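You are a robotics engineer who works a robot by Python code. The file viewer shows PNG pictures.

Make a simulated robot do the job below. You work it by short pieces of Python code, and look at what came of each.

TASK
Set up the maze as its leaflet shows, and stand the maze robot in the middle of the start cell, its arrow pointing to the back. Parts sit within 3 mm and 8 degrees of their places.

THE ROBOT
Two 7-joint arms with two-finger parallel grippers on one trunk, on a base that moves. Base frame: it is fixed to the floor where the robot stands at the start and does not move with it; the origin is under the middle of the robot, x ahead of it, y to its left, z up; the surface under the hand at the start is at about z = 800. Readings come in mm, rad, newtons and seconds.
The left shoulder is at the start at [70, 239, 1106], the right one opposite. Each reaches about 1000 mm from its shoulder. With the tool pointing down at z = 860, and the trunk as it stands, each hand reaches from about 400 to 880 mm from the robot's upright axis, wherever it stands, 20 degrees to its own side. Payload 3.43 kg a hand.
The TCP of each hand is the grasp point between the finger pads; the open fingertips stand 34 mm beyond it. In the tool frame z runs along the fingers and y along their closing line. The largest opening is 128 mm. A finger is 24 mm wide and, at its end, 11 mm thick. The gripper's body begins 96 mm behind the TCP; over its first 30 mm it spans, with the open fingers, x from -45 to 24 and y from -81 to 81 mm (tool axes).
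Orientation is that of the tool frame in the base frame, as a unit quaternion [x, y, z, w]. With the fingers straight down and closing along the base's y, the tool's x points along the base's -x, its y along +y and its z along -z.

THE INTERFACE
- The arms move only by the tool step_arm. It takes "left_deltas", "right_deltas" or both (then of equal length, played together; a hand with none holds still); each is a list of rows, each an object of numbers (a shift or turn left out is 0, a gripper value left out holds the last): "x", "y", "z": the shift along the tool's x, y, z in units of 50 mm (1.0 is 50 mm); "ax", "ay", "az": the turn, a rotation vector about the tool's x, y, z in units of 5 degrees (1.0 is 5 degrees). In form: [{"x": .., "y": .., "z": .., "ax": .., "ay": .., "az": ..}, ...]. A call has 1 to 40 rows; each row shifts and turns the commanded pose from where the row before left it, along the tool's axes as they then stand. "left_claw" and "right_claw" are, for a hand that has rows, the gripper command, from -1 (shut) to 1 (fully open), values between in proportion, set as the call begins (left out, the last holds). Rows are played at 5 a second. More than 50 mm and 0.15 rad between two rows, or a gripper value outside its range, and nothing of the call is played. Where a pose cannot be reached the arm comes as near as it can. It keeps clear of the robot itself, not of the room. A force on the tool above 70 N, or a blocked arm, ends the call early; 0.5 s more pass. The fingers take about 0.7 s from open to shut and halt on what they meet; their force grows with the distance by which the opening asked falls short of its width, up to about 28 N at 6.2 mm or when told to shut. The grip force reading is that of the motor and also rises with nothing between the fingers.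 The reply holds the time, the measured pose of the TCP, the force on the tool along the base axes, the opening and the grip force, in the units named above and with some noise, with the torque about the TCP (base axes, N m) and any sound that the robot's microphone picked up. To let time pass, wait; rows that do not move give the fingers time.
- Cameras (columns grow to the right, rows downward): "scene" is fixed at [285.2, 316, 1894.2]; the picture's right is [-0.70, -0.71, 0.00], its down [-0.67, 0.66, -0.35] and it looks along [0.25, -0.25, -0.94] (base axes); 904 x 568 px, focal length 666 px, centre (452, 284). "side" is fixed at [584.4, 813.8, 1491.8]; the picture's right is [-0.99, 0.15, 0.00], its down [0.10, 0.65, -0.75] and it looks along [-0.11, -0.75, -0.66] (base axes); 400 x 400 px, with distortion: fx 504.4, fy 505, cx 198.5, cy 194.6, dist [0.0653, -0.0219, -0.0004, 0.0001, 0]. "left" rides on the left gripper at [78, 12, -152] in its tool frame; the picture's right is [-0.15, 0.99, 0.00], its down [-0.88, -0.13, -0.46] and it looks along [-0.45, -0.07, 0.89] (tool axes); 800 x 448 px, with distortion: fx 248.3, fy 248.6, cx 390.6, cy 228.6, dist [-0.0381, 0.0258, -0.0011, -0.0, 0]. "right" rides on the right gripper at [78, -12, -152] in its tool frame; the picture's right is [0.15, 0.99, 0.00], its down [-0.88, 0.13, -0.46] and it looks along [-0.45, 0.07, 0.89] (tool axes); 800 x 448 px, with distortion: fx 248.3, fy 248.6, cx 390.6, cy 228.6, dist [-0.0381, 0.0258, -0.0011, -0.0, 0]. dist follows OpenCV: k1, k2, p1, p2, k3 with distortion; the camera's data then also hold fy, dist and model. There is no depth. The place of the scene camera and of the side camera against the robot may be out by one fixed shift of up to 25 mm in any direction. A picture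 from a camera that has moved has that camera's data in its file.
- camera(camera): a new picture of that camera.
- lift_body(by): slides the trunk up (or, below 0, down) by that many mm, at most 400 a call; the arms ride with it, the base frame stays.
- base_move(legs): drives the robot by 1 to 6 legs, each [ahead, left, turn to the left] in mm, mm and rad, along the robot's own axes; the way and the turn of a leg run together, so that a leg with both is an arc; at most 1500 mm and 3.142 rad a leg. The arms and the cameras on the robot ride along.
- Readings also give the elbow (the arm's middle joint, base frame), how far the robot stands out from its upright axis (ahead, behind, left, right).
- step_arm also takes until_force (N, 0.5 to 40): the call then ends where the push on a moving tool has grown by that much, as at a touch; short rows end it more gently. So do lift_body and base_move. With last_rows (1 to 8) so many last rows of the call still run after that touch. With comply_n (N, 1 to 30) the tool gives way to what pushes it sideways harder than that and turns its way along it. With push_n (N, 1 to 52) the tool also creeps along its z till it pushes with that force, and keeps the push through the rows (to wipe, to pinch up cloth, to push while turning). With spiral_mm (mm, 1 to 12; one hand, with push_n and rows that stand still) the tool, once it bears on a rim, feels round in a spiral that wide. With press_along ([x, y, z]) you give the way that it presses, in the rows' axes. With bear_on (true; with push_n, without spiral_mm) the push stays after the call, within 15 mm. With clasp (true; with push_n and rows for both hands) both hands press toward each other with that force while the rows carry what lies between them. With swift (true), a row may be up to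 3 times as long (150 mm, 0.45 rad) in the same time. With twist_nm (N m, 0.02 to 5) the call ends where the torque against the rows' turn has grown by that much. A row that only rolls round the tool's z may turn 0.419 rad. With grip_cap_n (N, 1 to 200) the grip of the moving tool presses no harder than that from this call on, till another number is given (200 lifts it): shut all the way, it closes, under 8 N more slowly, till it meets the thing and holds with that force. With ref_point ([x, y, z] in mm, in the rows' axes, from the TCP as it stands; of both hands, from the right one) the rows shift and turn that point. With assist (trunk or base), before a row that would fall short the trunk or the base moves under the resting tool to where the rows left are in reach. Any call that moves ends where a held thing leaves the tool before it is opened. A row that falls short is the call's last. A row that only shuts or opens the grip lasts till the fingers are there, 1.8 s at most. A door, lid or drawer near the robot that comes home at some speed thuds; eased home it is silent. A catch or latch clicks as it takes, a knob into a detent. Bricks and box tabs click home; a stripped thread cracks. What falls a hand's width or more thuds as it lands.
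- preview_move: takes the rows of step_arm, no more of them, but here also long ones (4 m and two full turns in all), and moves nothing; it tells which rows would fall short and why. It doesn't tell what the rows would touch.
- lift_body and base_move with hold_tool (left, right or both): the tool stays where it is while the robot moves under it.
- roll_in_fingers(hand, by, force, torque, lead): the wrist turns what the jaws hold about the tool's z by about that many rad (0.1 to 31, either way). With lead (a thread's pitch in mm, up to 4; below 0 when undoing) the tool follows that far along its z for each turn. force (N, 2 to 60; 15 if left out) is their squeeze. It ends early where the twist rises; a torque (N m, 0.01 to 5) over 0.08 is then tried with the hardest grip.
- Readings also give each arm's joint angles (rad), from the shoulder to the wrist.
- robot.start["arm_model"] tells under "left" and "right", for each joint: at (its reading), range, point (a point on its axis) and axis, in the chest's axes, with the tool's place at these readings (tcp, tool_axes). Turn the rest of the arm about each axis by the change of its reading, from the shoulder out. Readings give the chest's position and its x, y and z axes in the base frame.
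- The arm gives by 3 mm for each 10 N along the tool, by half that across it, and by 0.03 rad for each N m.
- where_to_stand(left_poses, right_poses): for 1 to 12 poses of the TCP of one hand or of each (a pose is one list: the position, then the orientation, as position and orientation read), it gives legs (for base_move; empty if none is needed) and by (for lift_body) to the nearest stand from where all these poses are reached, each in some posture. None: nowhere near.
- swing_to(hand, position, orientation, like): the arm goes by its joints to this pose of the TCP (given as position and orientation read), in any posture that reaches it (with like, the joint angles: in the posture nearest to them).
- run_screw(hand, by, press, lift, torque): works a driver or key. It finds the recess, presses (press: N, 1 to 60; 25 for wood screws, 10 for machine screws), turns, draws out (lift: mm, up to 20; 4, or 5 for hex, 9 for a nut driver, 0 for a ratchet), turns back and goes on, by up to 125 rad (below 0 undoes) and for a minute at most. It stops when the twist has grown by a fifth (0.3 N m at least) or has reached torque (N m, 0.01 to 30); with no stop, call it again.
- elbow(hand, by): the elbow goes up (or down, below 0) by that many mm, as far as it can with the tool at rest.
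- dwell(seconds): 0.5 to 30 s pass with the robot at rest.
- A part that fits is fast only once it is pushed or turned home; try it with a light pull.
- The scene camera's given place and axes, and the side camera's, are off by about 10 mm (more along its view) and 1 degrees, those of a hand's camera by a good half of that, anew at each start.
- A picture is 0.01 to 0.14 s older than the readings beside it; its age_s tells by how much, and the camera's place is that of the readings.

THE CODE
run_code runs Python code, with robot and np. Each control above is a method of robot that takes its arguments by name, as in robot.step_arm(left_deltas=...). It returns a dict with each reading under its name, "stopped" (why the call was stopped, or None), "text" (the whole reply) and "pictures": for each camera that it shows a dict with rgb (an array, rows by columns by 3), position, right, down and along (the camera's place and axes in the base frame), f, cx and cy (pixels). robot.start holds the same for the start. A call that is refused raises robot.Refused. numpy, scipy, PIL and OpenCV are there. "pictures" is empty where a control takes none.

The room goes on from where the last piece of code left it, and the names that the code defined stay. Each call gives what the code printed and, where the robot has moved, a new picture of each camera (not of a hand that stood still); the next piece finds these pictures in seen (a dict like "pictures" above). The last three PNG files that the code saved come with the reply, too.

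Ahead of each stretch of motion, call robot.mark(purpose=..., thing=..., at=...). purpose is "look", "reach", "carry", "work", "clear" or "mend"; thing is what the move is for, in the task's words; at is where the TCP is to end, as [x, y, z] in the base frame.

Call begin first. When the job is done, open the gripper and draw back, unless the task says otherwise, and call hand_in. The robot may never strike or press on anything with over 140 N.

Request:
begin()

```text
The code runs in /workdir/runs/start0.
clock: 0.0
left_position: [467.7, 231.2, 1094.3]
left_orientation: [0.0, 1.0, 0.0, -0.001]
left_contact_force: [0.7, 0.4, 0.1]
left_ft_torque: [0.04, 0.01, 0.01]
left_finger_gap: 127.9
left_grip_force: 0.0
left_joint angles: [1.744, 0.785, -1.107, 2.072, -1.152, 2.009, -1.731]
left_elbow: [386.6, 522.7, 1178.0]
right_position: [471.5, -225.3, 1079.6]
right_orientation: [0.0, 1.0, 0.0, -0.001]
right_contact_force: [0.5, 0.7, -0.2]
right_ft_torque: [0.02, 0.01, -0.03]
right_finger_gap: 127.9
right_grip_force: 0.0
right_joint angles: [1.698, 0.771, -1.087, 2.084, -1.183, 2.009, -1.717]
right_elbow: [394.7, -518.3, 1162.8]
trunk travel left (down, up): [-586.0, 354.0]
robot x, y, heading: [-1.8, -2.0, 0.004]
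stands out: [516.0, 299.0, 603.0, 599.0]
chest position: [3.3, -1.0, 1106.9]
chest axes: [[1.0, 0.0, -0.0038], [0.0, 1.0, 0.0], [0.0038, 0.0, 1.0]]
at 0 s; pictures: scene, right, left, side
```

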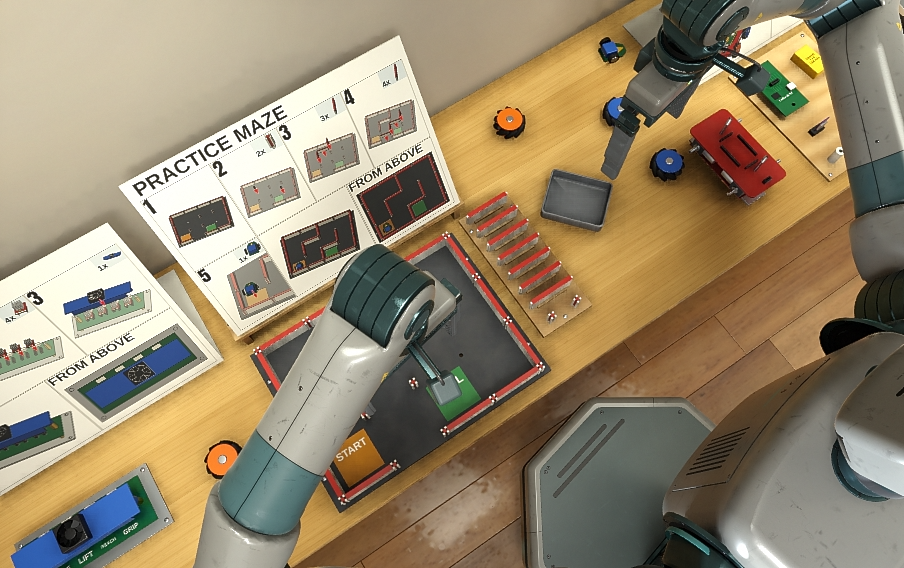

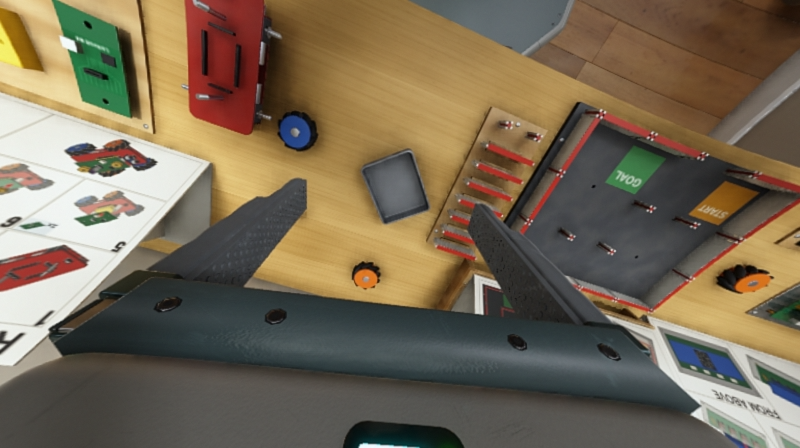

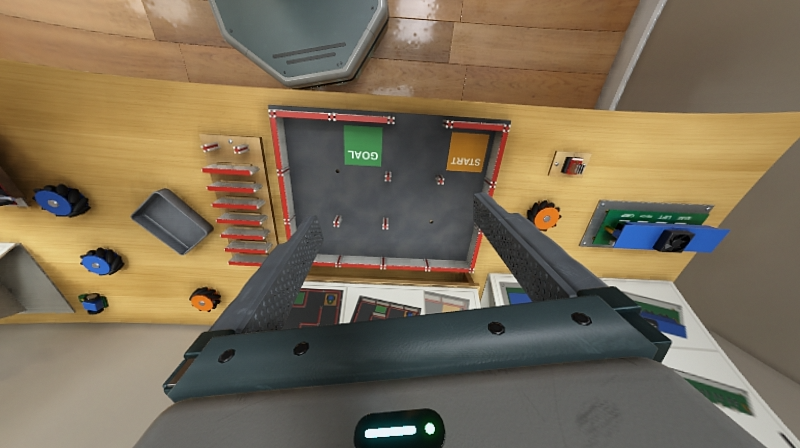

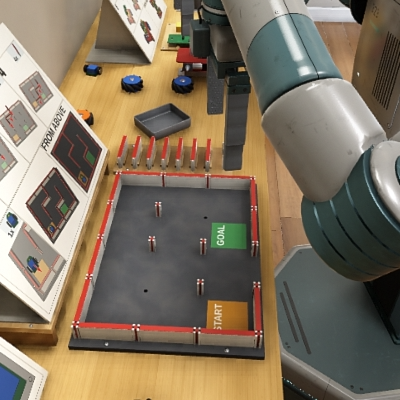

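```python
from PIL import Image
import cv2
P=robot.start['pictures']
print(robot.start.keys())
for k,v in P.items():
    print(k,{a:(b if a!='rgb' else b.shape) for a,b in v.items()})
def crop(img,box,s,name):
    im=Image.fromarray(img).crop(box); im=im.resize((int(im.width*s),int(im.height*s)),Image.LANCZOS); im.save(name)
crop(P['scene']['rgb'],(110,25,470,345),4,'a.png')
crop(P['scene']['rgb'],(270,140,460,290),7,'b.png')
crop(P['side']['rgb'],(0,0,280,380),3.5,'c.png')
print(robot.start['arm_model'])
```

```text
dict_keys(['stopped', 'text', 'clock', 'left_position', 'left_orientation', 'left_contact_force', 'left_ft_torque', 'left_finger_gap', 'left_grip_force', 'left_joint angles', 'left_elbow', 'right_position', 'right_orientation', 'right_contact_force', 'right_ft_torque', 'right_finger_gap', 'right_grip_force', 'right_joint angles', 'right_elbow', 'trunk travel left (down, up)', 'robot x, y, heading', 'stands out', 'chest position', 'chest axes', 'pictures', 'arm_model'])
scene {'position': array([ 285.2,  316. , 1894.2]), 'right': array([-0.7015, -0.7127,  0.    ]), 'down': array([-0.6664,  0.656 , -0.3543]), 'along': array([ 0.2525, -0.2486, -0.9351]), 'f': 665.7, 'cx': 452.0, 'cy': 284.0, 'age_s': 0.073, 'rgb': (568, 904, 3)}
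right {'position': array([ 393. , -235.6, 1231. ]), 'right': array([-0.1461,  0.9893,  0.0023]), 'down': array([0.8816, 0.1291, 0.4538]), 'along': array([ 0.4487,  0.0682, -0.8911]), 'f': 248.3, 'cx': 390.6, 'cy': 228.6, 'fy': 248.6, 'dist': array([-0.0381,  0.0258, -0.0011, -0.    ,  0.    ]), 'model': 'radial', 'age_s': 0.087, 'rgb': (448, 800, 3)}
left {'position': array([ 390.8,  243.4, 1244.5]), 'right': array([ 1.464e-01,  9.892e-01, -3.000e-04]), 'down': array([ 0.881 , -0.1303,  0.4549]), 'along': array([ 0.4499, -0.0669, -0.8905]), 'f': 248.3, 'cx': 390.6, 'cy': 228.6, 'fy': 248.6, 'dist': array([-0.0381,  0.0258, -0.0011, -0.    ,  0.    ]), 'model': 'radial', 'age_s': 0.07, 'rgb': (448, 800, 3)}
side {'position': array([ 584.4,  813.8, 1491.8]), 'right': array([-0.9889,  0.1484,  0.    ]), 'down': array([ 0.0974,  0.6488, -0.7547]), 'along': array([-0.112 , -0.7463, -0.6561]), 'f': 504.4, 'cx': 198.5, 'cy': 194.6, 'fy': 505.0, 'dist': array([ 0.0653, -0.0219, -0.0004,  0.0001,  0.    ]), 'model': 'radial', 'age_s': 0.099, 'rgb': (400, 400, 3)}
{'left': {'at': [1.74446, 0.78575, -1.10602, 2.07083, -1.15122, 2.00905, -1.73206], 'range': [[-1.15192, 2.96706], [-0.40143, 2.56563], [-2.56563, 2.56563], [0.03491, 2.51327], [-2.86234, 2.86234], [-2.00713, 2.00713], [-3.00197, 3.00197]], 'point': [[65.7, 163.3, 0.6], [65.7, 239.4, 0.6], [155.2, 330.3, 16.7], [381.5, 521.8, 72.1], [425.4, 435.9, 130.2], [458.1, 231.4, 227.5], [458.5, 231.4, 172.5]], 'axis': [[0.0, -1.0, 0.0], [-0.1765, 0.0, 0.9843], [-0.6958, -0.7073, -0.1248], [0.4699, -0.3168, -0.8239], [-0.1431, 0.8937, -0.4252], [0.9869, 0.1611, 0.0065], [-0.0065, -0.0001, 1.0]], 'slides': [False, False, False, False, False, False, False], 'tcp': [459.7, 231.4, -8.5], 'tool_axes': [[-1.0, -0.0004, -0.0065], [-0.0004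, 1.0, 0.0001], [0.0065, 0.0001, -1.0]]}, 'right': {'at': [1.69803, 0.77091, -1.08664, 2.08445, -1.18246, 2.00922, -1.7181], 'range': [[-1.15192, 2.96706], [-0.40143, 2.56563], [-2.56563, 2.56563], [0.03491, 2.51327], [-2.86234, 2.86234], [-2.00713, 2.00713], [-3.00197, 3.00197]], 'point': [[65.7, -163.3, 0.6], [65.7, -239.5, 0.6], [157.1, -329.0, 12.7], [388.3, -517.3, 58.5], [431.4, -430.5, 115.7], [461.2, -225.5, 213.2], [461.5, -225.5, 158.2]], 'axis': [[0.0, -1.0, 0.0], [0.1307, 0.0, -0.9914], [0.7111, -0.6968, 0.0937], [-0.4372, -0.3338, 0.8351], [0.1301, 0.8953, 0.4261], [-0.9892, 0.1466, -0.0059], [0.0061, 0.0009, -1.0]], 'slides': [False, False, False, False, False, False, False], 'tcp': [462.6, -225.3, -22.8], 'tool_axes': [[-1.0, -0.0001, -0.0061], [-0.0001, 1.0, 0.0009], [0.0061, 0.0009, -1.0]]}}
at 0 s; pictures: a.png, b.png, c.png
```

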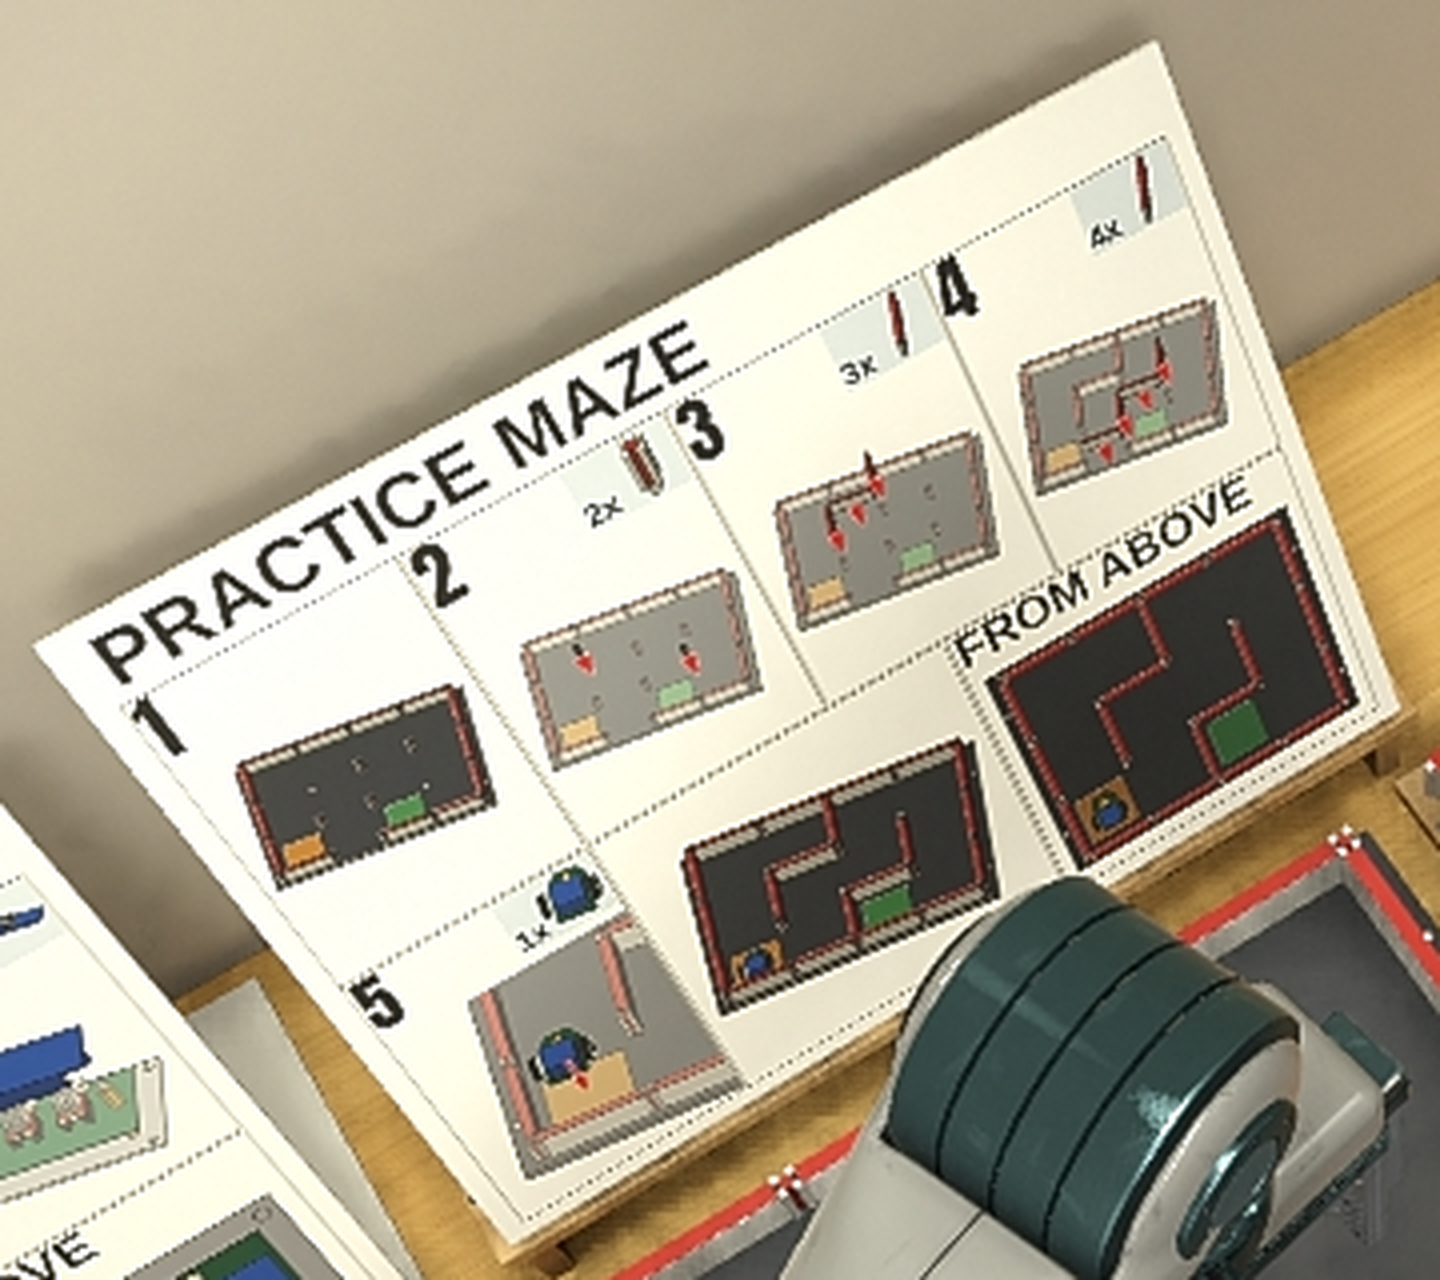

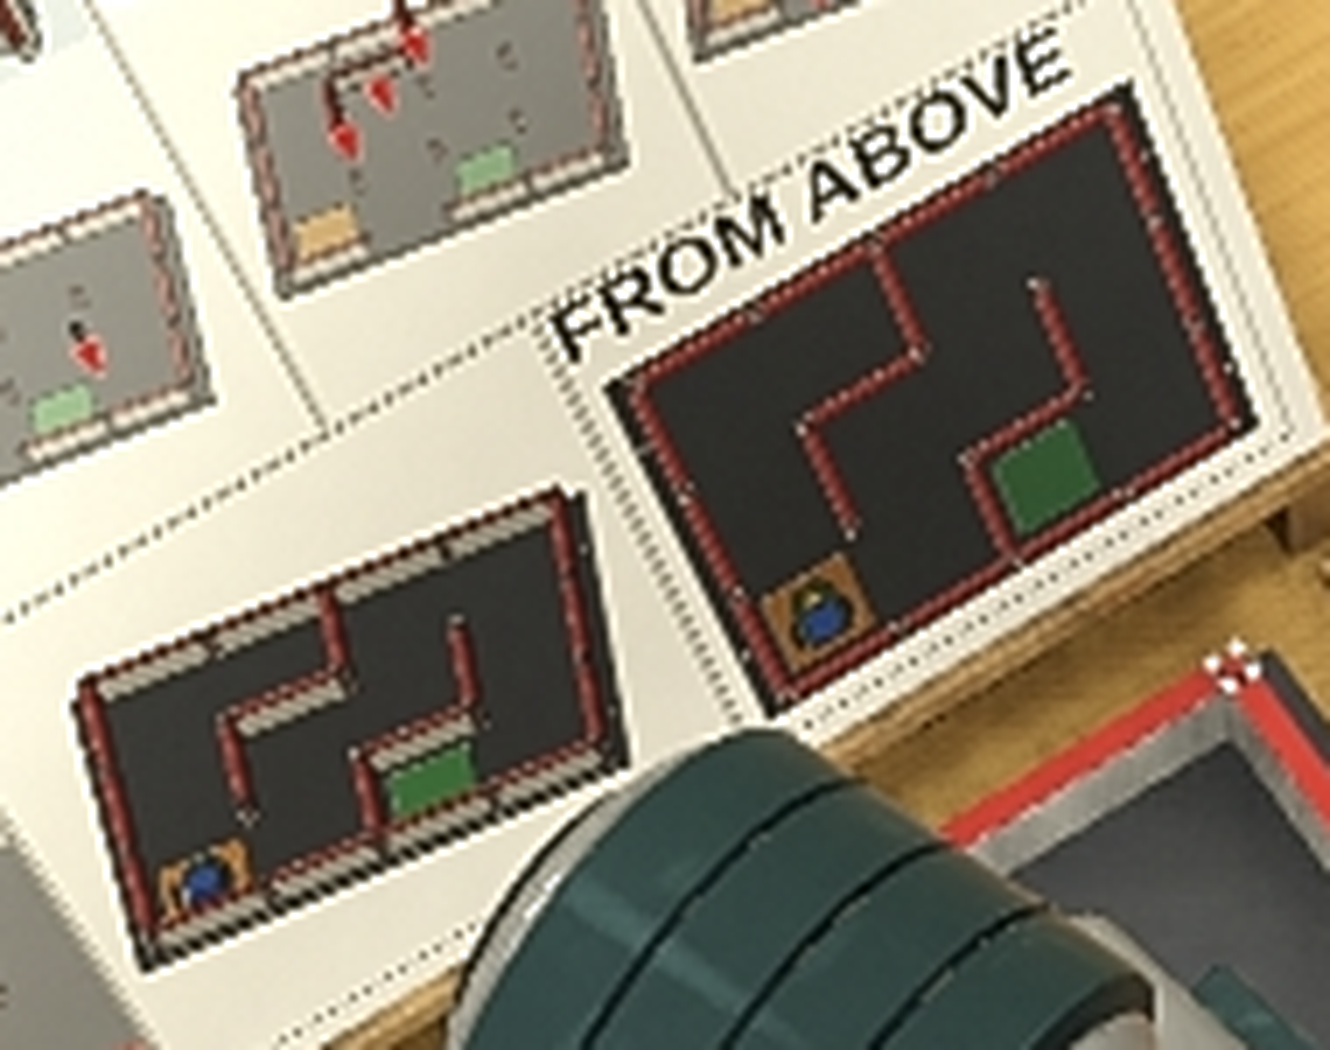

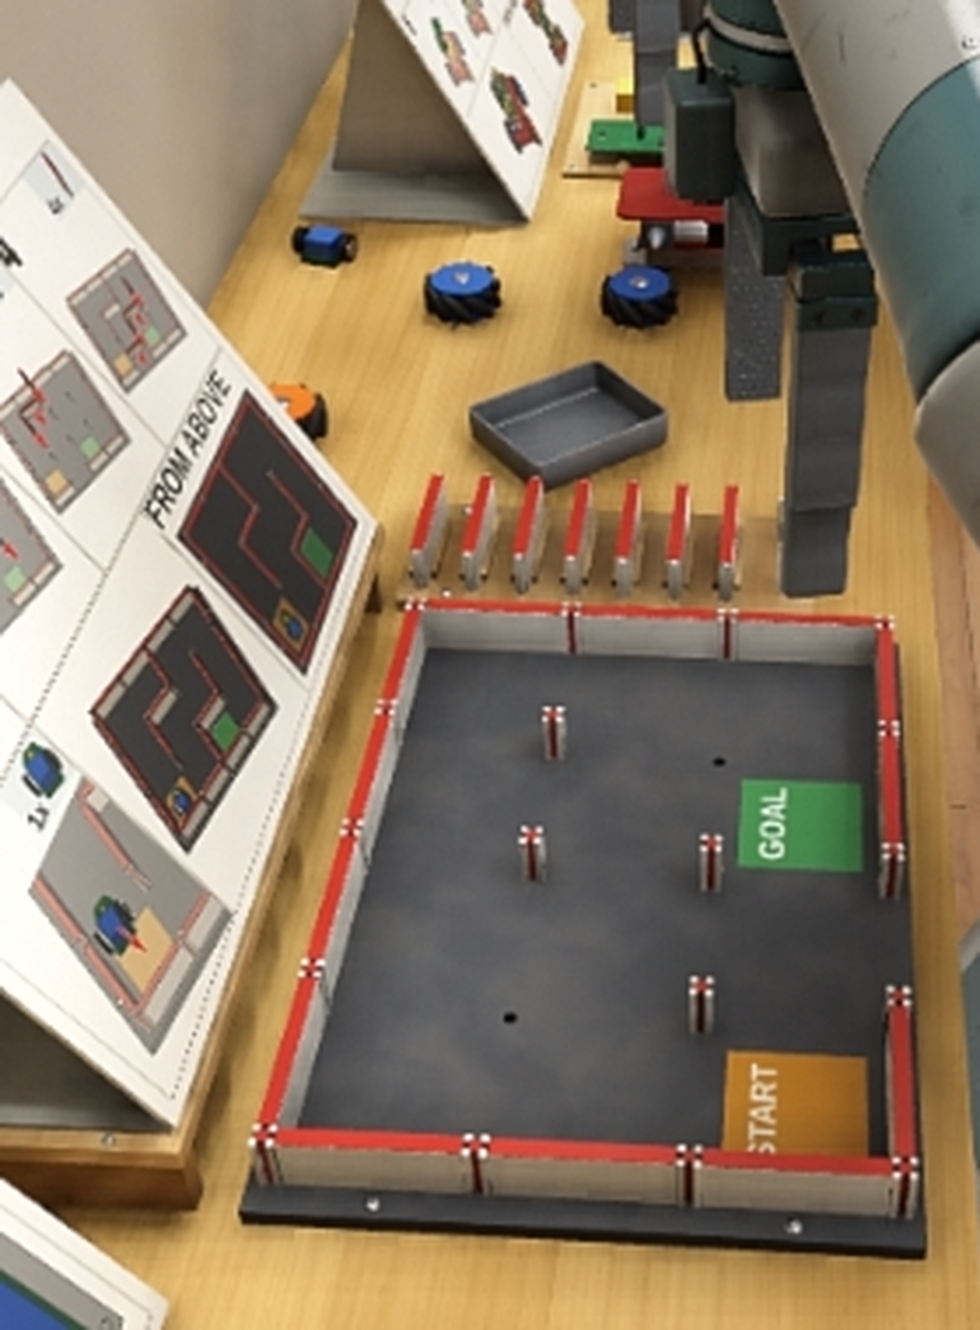

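```python
def avg(cam,n=8):
    L=[robot.camera(camera=cam) for _ in range(n)]
    p=dict(L[-1]['pictures'][cam]); p['rgb']=np.mean([l['pictures'][cam]['rgb'].astype(float) for l in L],0).round().astype(np.uint8)
    return p
r=robot.camera(camera='scene'); print(r['text'])
A={c:avg(c,6) for c in ['scene','side','left','right']}
crop(A['scene']['rgb'],(440,170,620,350),7,'a.png')
crop(A['left']['rgb'],(185,95,525,295),4.5,'b.png')
crop(A['right']['rgb'],(410,80,800,330),4,'c.png')
print(robot.camera(camera='scene')['text'])
```

```text
taken
taken
at 0 s; pictures: a.png, b.png, c.png
```

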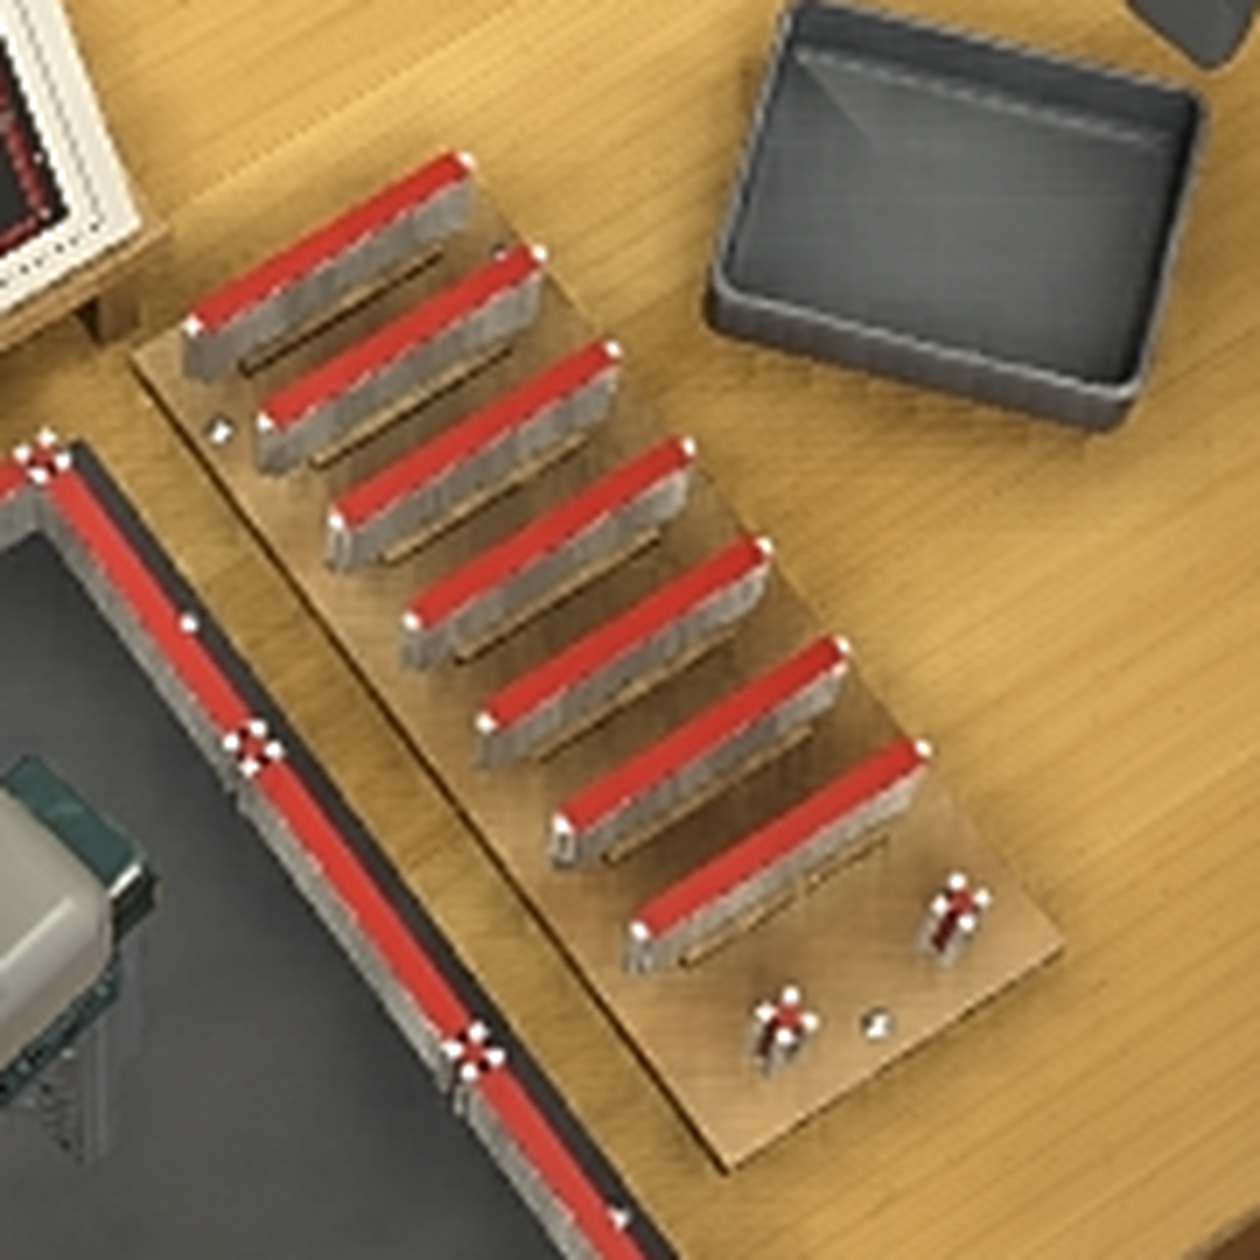

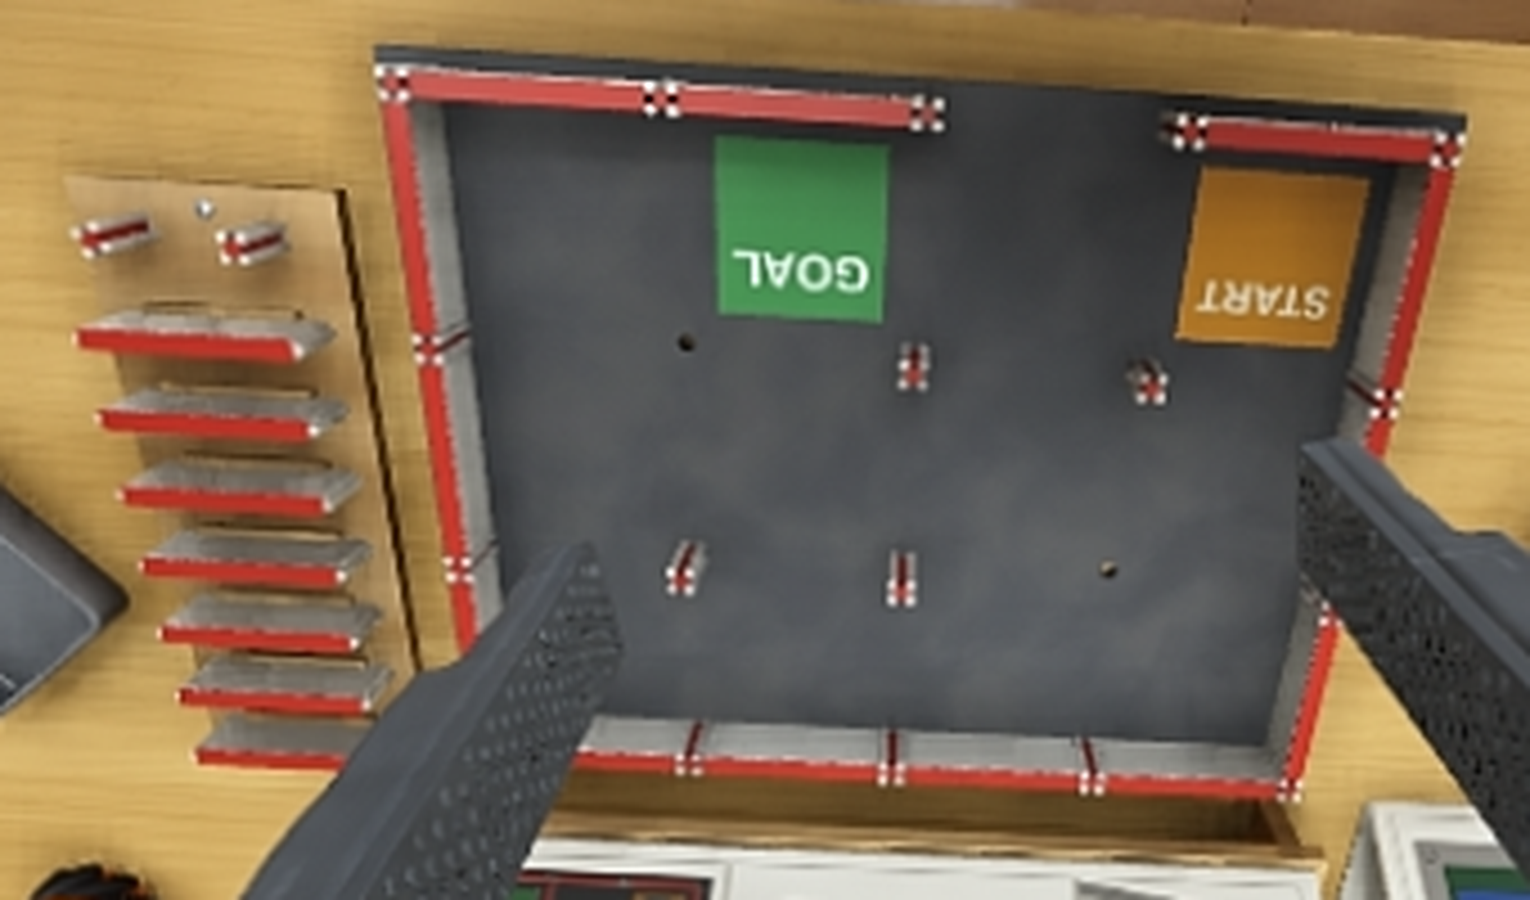

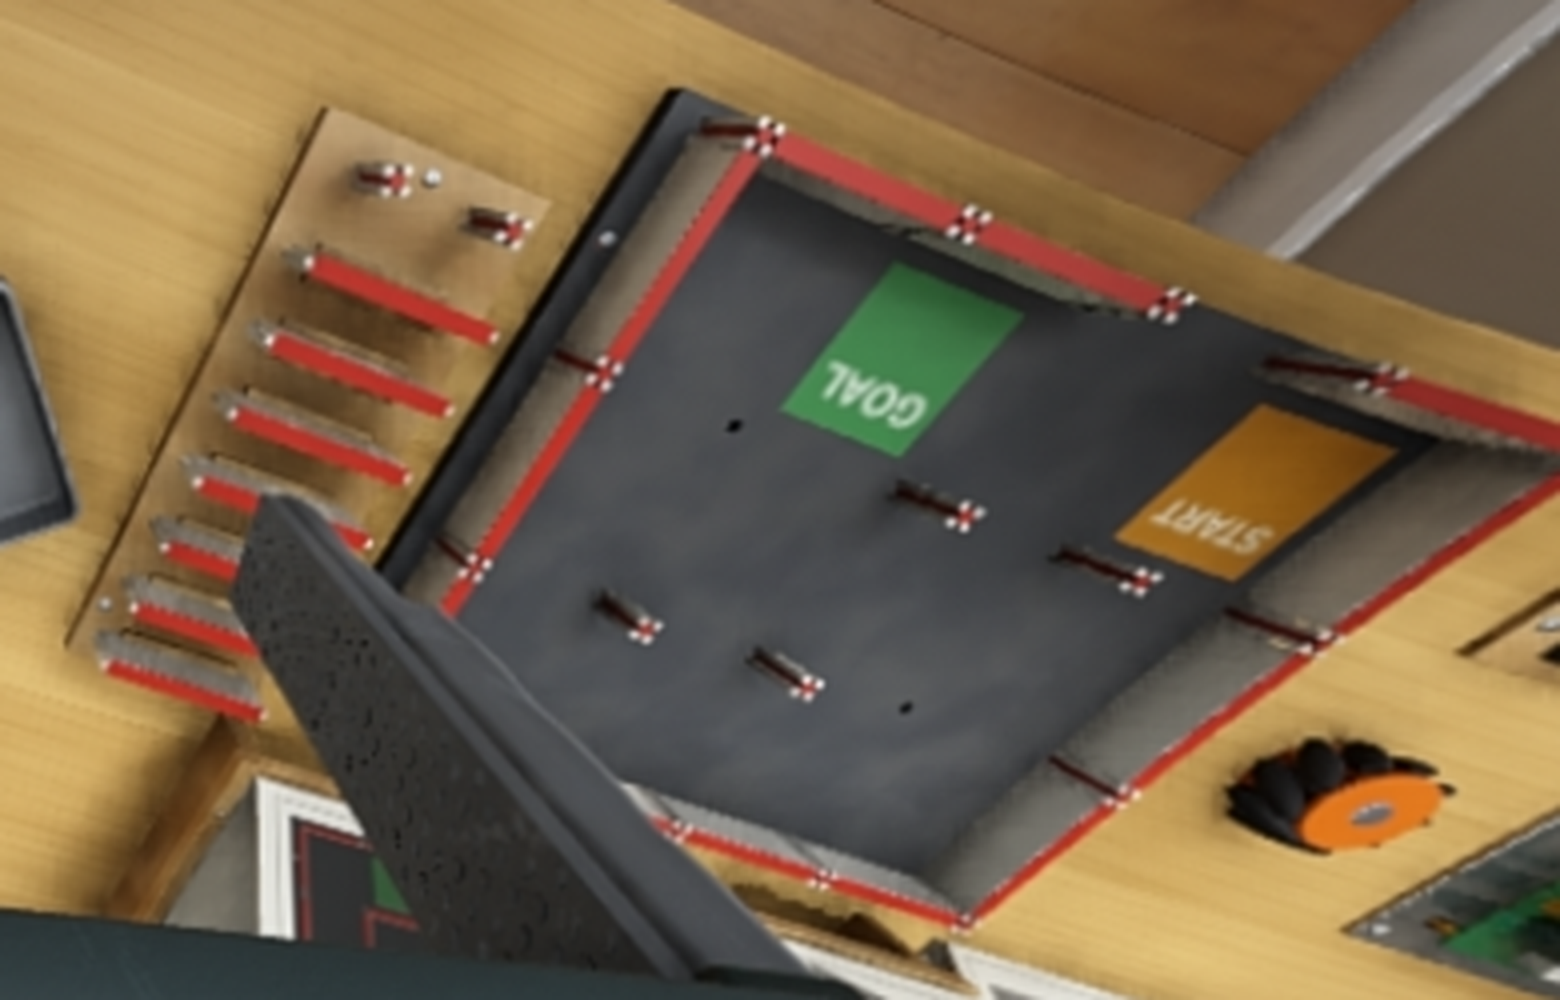

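```python
from scipy.spatial.transform import Rotation as Rot
from scipy.optimize import least_squares
np.set_printoptions(precision=2,suppress=True,linewidth=160)
def camR(p):
    R=np.array([p['right'],p['down'],p['along']]).T
    u,s,vt=np.linalg.svd(R); return u@vt
def Kof(p): return np.array([[p['f'],0,p['cx']],[0,p.get('fy',p['f']),p['cy']],[0,0,1.]]), np.array(p.get('dist',np.zeros(5)),float)
def proj(p,X,R=None,C=None):
    R=camR(p) if R is None else R; C=p['position'] if C is None else C
    X=np.atleast_2d(np.array(X,float)); c=(X-C)@R
    K,d=Kof(p); x=c[:,0]/c[:,2]; y=c[:,1]/c[:,2]; r2=x*x+y*y
    k=1+d[0]*r2+d[1]*r2**2+d[4]*r2**3
    xd=x*k+2*d[2]*x*y+d[3]*(r2+2*x*x); yd=y*k+d[2]*(r2+2*y*y)+2*d[3]*x*y
    return np.c_[K[0,0]*xd+K[0,2],K[1,1]*yd+K[1,2]]
def ray(p,uv):
    K,d=Kof(p); n=cv2.undistortPointsIter(np.array([[uv]],float),K,d,None,None,(3,100,1e-10))[0,0]
    v=camR(p)@np.array([n[0],n[1],1]); return v/np.linalg.norm(v)
def onz(p,uv,z):
    v=ray(p,uv); return p['position']+v*(z-p['position'][2])/v[2]
def tri(obs):
    M=np.zeros((3,3)); b=np.zeros(3)
    for p,uv in obs:
        v=ray(p,uv); Q=np.eye(3)-np.outer(v,v); M+=Q; b+=Q@p['position']
    return np.linalg.solve(M,b)
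def uncrop(uv,box,s): return (box[0]+uv[0]/s-0.5, box[1]+uv[1]/s-0.5)
Lo={(4,0):(394,84),(3,0):(661,99),(2,0):(927,114),(1,0):(1190,132),(0,0):(1448,149),(4,1):(428,349),(2,1):(913,376),(1,1):(1152,390),(0,1):(1383,402),(4,2):(459,569),(3,2):(682,582),(2,2):(902,594),(3,3):(689,763),(2,3):(891,773),(1,3):(1092,782),(0,3):(1291,790)}
Lo={k:uncrop(v,(185,95),4.5) for k,v in Lo.items()}
Ro={(4,0):(765,136),(3,0):(969,223),(2,0):(1171,304),(1,0):(1382,380),(4,1):(603,373),(2,1):(965,515),(1,1):(1141,581),(0,1):(1320,640),(4,2):(474,569),(3,2):(645,629),(2,2):(807,686),(0,2):(1122,795),(2,3):(679,829),(1,3):(823,879),(0,3):(964,922)}
Ro={k:uncrop(v,(410,80),4) for k,v in Ro.items()}
So={(4,3):(43,459),(4,2):(252,746),(4,1):(474,1051)}
So={k:uncrop(v,(440,170),7) for k,v in So.items()}
So.update({(4,0):(540.5,365.5),(3,0):(493,398),(2,0):(444,431),(1,0):(394.5,465),(0,0):(343.5,500),(2,1):(412.5,382),(0,3):(256,351),(1,3):(306,321)})
Do={(4,3):(413,605),(4,2):(570,609),(4,1):(727,615),(4,0):(884,623),(3,3):(384,708),(2,3):(351,828),(1,3):(312,968),(0,3):(263,1134),(0,2):(475,1145),(0,1):(689,1156),(0,0):(904,1167),(1,0):(898,996),(2,0):(893,850),(3,0):(888,728),(3,2):(553,712),(2,2):(531,834),(2,1):(711,842),(1,1):(702,986)}
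Do={k:uncrop(v,(0,0),3.5) for k,v in Do.items()}
O={'left':Lo,'right':Ro,'scene':So,'side':Do}
for i in range(5):
  for j in range(4):
    ob=[(A[c],O[c][(i,j)]) for c in O if (i,j) in O[c]]
    if len(ob)>1: print(i,j,len(ob),tri(ob))
```

```text
0 0 3 [439.11 402.17 855.98]
0 1 3 [523.79 387.75 856.23]
0 2 2 [608.52 370.38 855.9 ]
0 3 4 [697.73 350.89 857.81]
1 0 4 [420.03 316.05 857.58]
1 1 3 [506.51 303.04 857.94]
1 3 4 [679.88 264.05 858.77]
2 0 4 [402.59 229.47 857.59]
2 1 4 [489.07 211.98 858.76]
2 2 3 [575.   200.   858.11]
2 3 3 [660.87 182.62 857.46]
3 0 4 [385.16 142.38 856.25]
3 2 3 [557.68 114.21 857.54]
3 3 2 [641.64 106.12 870.01]
4 0 4 [367.79  54.55 854.76]
4 1 4 [454.71  36.84 856.39]
4 2 4 [542.04  19.71 857.15]
4 3 2 [633.53 -15.29 848.61]
at 0 s; pictures: none, as the robot has not moved
```

```python
sc=lambda v:uncrop(v,(440,170),7); lc=lambda v:uncrop(v,(185,95),4.5); rc=lambda v:uncrop(v,(410,80),4); dc=lambda v:uncrop(v,(0,0),3.5)
F={}
F['pA']={'scene':sc((790,1018)),'left':lc((235,248)),'right':rc((514,231))}
F['pB']={'scene':sc((960,902)),'left':lc((91,241)),'right':rc((397,181))}
wl_s=[(639,930),(562,825),(485,722),(411,621),(337,521),(265,423),(193,327)]
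wr_s=[(922,747),(843,645),(765,545),(688,446),(613,349),(539,253),(466,160)]
wl_l=[(298,350),(314,430),(328,506),(342,576),(355,642),(367,704),None]
wr_l=[(79,339),(99,418),(121,494),(141,565),(161,632),(179,695),(196,755)]
wl_r=[(494,337),(449,410),(407,479),(368,544),None,None,(262,715)]
wr_r=[(307,263),(268,341),(231,413),(197,482),(164,547),(134,608),(105,665)]
for k in range(7):
    F['wl%d'%k]={'scene':sc(wl_s[k])}; F['wr%d'%k]={'scene':sc(wr_s[k]),'left':lc(wr_l[k]),'right':rc(wr_r[k])}
    if wl_l[k]: F['wl%d'%k]['left']=lc(wl_l[k])
    if wl_r[k]: F['wl%d'%k]['right']=rc(wl_r[k])
F['h31']={'left':lc((686,343)),'right':rc((734,426)),'side':dc((719,762)),'scene':(460.5,354.5)}
F['h12']={'left':lc((1108,569)),'right':rc((906,708)),'side':dc((509,1018))}
F['bot']={'scene':(610,48),'left':(93,301),'side':dc((324,238))}
F['rackc']={'scene':sc((728,1165)),'left':lc((338,190)),'right':rc((550,203))}
cams=['scene','side','left','right']; fk=list(F)
def grid(g,i,j):
    c,s=np.cos(g[3]),np.sin(g[3]); return np.array([g[0]+g[4]*(j*c+i*s),g[1]+g[4]*(j*s-i*c),g[2]])
def res(x):
    g=x[:5]; out=[]
    for n,c in enumerate(cams):
        d=x[5+6*n:11+6*n]; R=Rot.from_rotvec(d[3:]).as_matrix()@camR(A[c]); C=A[c]['position']+d[:3]
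        for k,uv in O[c].items(): out+=list((proj(A[c],grid(g,*k),R,C)[0]-uv)/0.4)
        for m,k in enumerate(fk):
            if c in F[k]: out+=list((proj(A[c],x[29+3*m:32+3*m],R,C)[0]-F[k][c])/(0.5 if k!='bot' else 3))
        f=1 if n<2 else .55
        out+=list(d[:3]/(7*f))+list(d[3:]/(0.01*f))
    return np.array(out)
x0=np.r_[439,402,857,-0.2,89,np.zeros(24),np.concatenate([tri([(A[c],uv) for c,uv in F[k].items()]) for k in fk])]
s=least_squares(res,x0,loss='soft_l1'); x=s.x; print(s.cost,len(s.fun)); print(x[:5],np.degrees(x[3]))
for n,c in enumerate(cams): print(c,x[5+6*n:8+6*n],np.degrees(x[8+6*n:11+6*n]))
g0=x[:5].copy(); FP={k:x[29+3*m:32+3*m] for m,k in enumerate(fk)}
def tog(g,X):
    c,s=np.cos(g[3]),np.sin(g[3]); d=np.array(X)-g[:3]; return np.array([d[0]*c+d[1]*s,-d[0]*s+d[1]*c,d[2]])
for k in fk: print(k,FP[k],tog(g0,FP[k]))
x_ba0=x.copy()
for _ in range(4):
    p=robot.camera(camera='left'); print(p.keys(),p['pictures']['left']['position'],p['pictures']['left']['along']*100,p['pictures']['left']['rgb'][200,300])
crop(A['scene']['rgb'],(585,25,640,80),16,'a.png')
crop(A['left']['rgb'],(65,275,125,330),16,'b.png')
crop(A['scene']['rgb'],(210,50,430,220),7,'c.png')
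```

```text
37.699017396455844 260
[437.24 417.91 841.63  -0.2   90.77] -11.498035003064501
scene [  3.18   0.58 -17.45] [ 1.26  0.11 -0.64]
side [ 3.32 14.31 -7.18] [0.18 0.21 0.28]
left [-11.71  -1.58  11.12] [0.27 0.28 0.22]
right [ 2.14 -0.63 -0.16] [-0.35  0.06 -0.28]
pA [407.99 -13.4  841.37] [  57.31 -428.49   -0.27]
pB [398.1  -62.94 841.96] [  57.49 -479.      0.33]
wl0 [446.76  -5.11 841.25] [  93.65 -412.62   -0.39]
wr0 [430.68 -86.09 839.96] [  94.04 -495.19   -1.67]
wl1 [477.4  -11.52 840.84] [ 124.95 -412.8    -0.79]
wr1 [460.91 -92.46 840.77] [ 124.93 -495.4    -0.86]
wl2 [508.19 -17.92 840.88] [ 156.4  -412.94   -0.75]
wr2 [491.44 -98.73 840.54] [ 156.1  -495.46   -1.09]
wl3 [538.7  -24.21 840.91] [ 187.55 -413.01   -0.73]
wr3 [ 522.01 -104.8   840.96] [ 187.26 -495.32   -0.67]
wl4 [569.63 -31.08 839.76] [ 219.23 -413.58   -1.88]
wr4 [ 552.79 -111.07  840.72] [ 218.68 -495.33   -0.91]
wl5 [600.12 -37.56 839.59] [ 250.4  -413.86   -2.04]
wr5 [ 583.27 -117.11  841.2 ] [ 249.75 -495.17   -0.43]
wl6 [630.33 -43.55 840.46] [ 281.2  -413.71   -1.17]
wr6 [ 613.76 -123.27  841.35] [ 280.85 -495.12   -0.28]
h31 [472.13 132.86 811.45] [  91.01 -272.37  -30.18]
h12 [597.09 292.79 811.51] [181.58 -90.74 -30.12]
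bot [ 692.44 -505.57  811.46] [ 434.16 -854.07  -30.18]
rackc [396.83  14.45 810.1 ] [  40.83 -403.41  -31.53]
dict_keys(['stopped', 'text', 'taken', 'pictures']) [ 390.8  243.4 1244.5] [ 44.99  -6.69 -89.05] [70 72 76]
dict_keys(['stopped', 'text', 'taken', 'pictures']) [ 390.8  243.4 1244.5] [ 44.99  -6.69 -89.05] [72 74 77]
dict_keys(['stopped', 'text', 'taken', 'pictures']) [ 390.8  243.4 1244.5] [ 44.99  -6.69 -89.05] [73 76 80]
dict_keys(['stopped', 'text', 'taken', 'pictures']) [ 390.8  243.4 1244.5] [ 44.99  -6.69 -89.05] [74 77 79]
at 0 s; pictures: a.png, b.png, c.png
```

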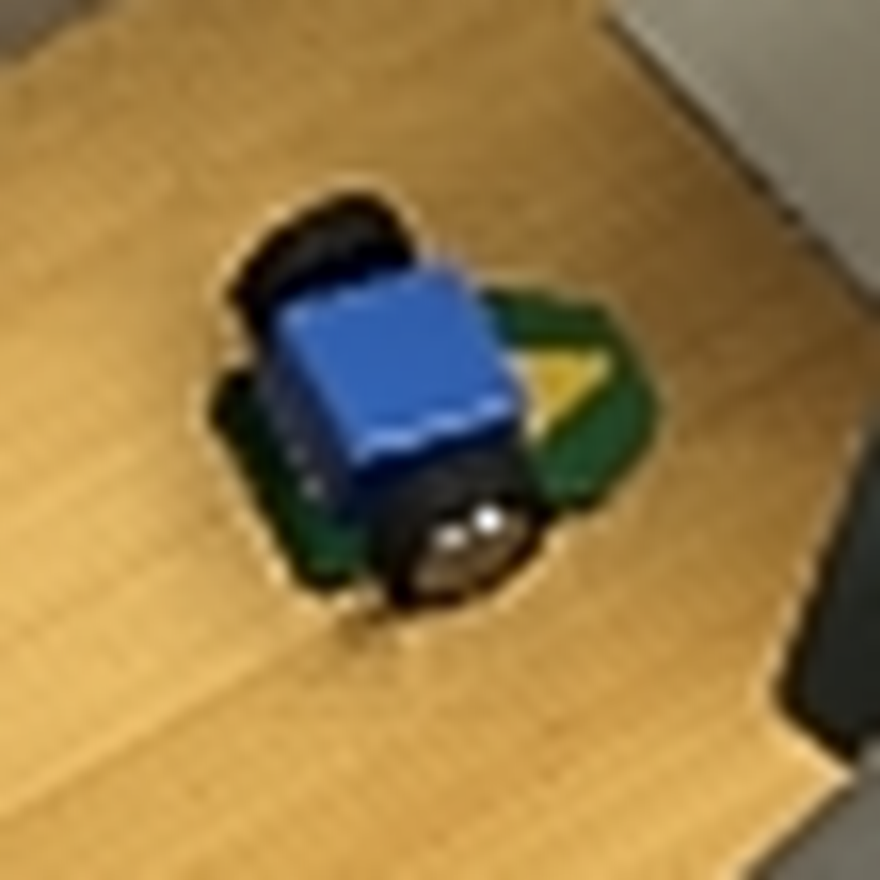

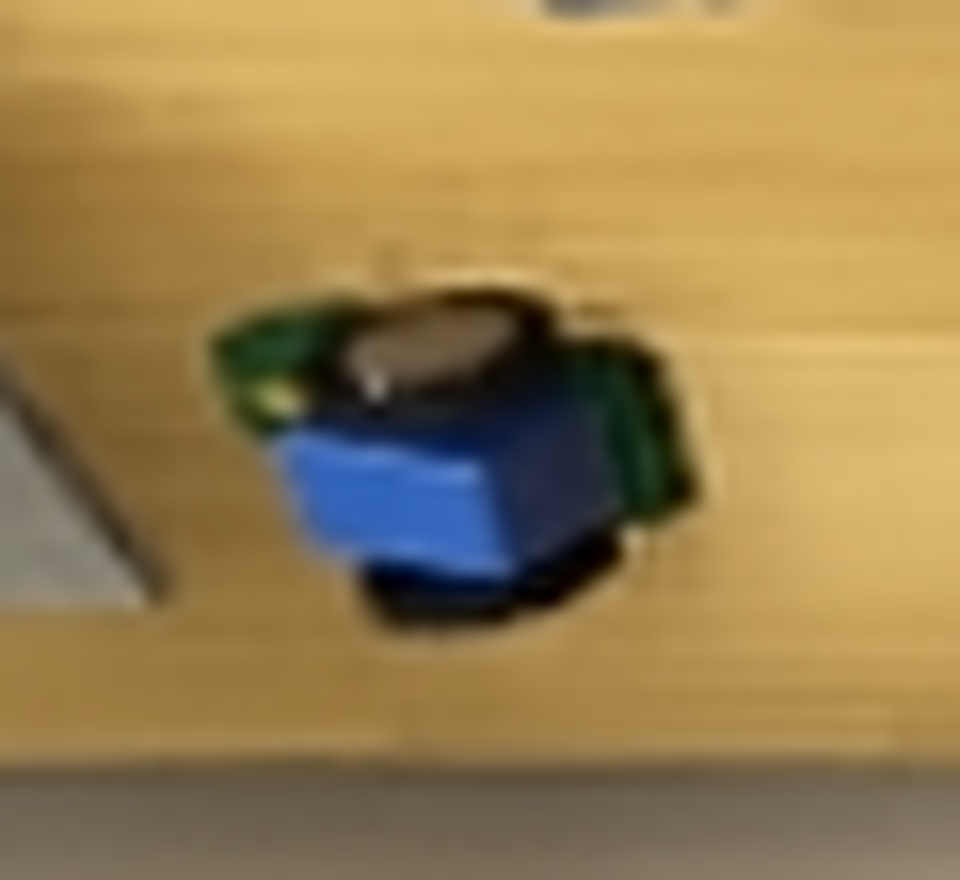

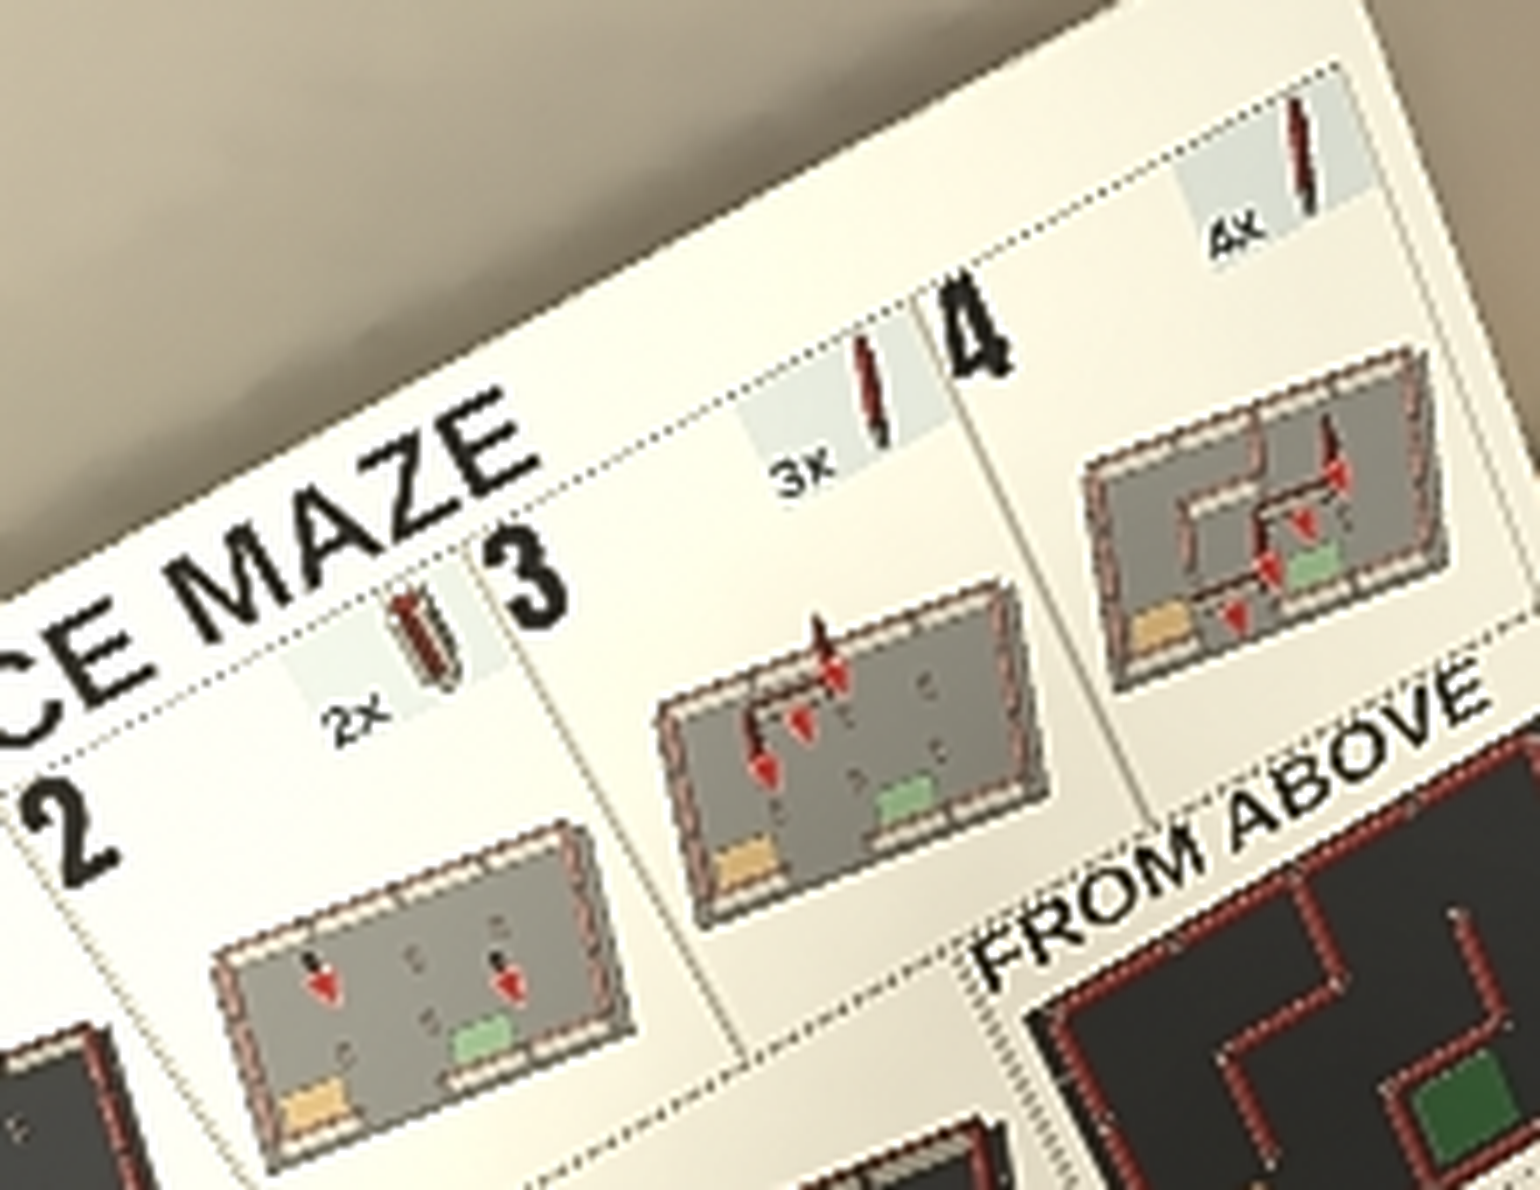

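```python
def pose(r,h): return np.array(r[h+'_position'],float), Rot.from_quat(r[h+'_orientation']).as_matrix()
for h in ['left','right']:
    t,R=pose(robot.start,h); print(t,robot.start[h+'_orientation'],R.T@(A[h]['position']-t)); print((R.T@camR(A[h])).round(4).tolist())
def over(p,box,s,name,pts=(),R=None,C=None,gam=1.0,uvs=()):
    img=(255*(p['rgb']/255.)**gam).astype(np.uint8)
    im=Image.fromarray(img).crop(box); im=np.array(im.resize((int(im.width*s),int(im.height*s)),Image.BICUBIC))
    L=list(uvs)
    if len(pts): L+=list(proj(p,pts,R,C))
    for u,v in L:
        cv2.drawMarker(im,(int(round((u+.5-box[0])*s)),int(round((v+.5-box[1])*s))),(0,255,255),cv2.MARKER_CROSS,9,1)
    if name: Image.fromarray(im).save(name)
    return im
for h,n in [('left','a.png'),('right','b.png')]:
    t,R=pose(robot.start,h)
    pts=[t+R@np.array([a,b,z]) for a in (-12,12) for b in (-64,64) for z in (34,0,-30,-60)]
    over(A[h],(150,160,650,360),3.2,n,pts,gam=0.7)
```

```text
[ 467.7  231.2 1094.3] [0.0, 1.0, 0.0, -0.001] [  77.2    12.2  -150.05]
[[-0.1464, -0.8801, -0.4517], [0.9892, -0.1303, -0.0669], [0.0, -0.4566, 0.8897]]
[ 471.5 -225.3 1079.6] [0.0, 1.0, 0.0, -0.001] [  78.8   -10.3  -151.24]
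[[0.1461, -0.8808, -0.4505], [0.9893, 0.1291, 0.0683], [-0.002, -0.4556, 0.8902]]
at 0 s; pictures: a.png, b.png
```

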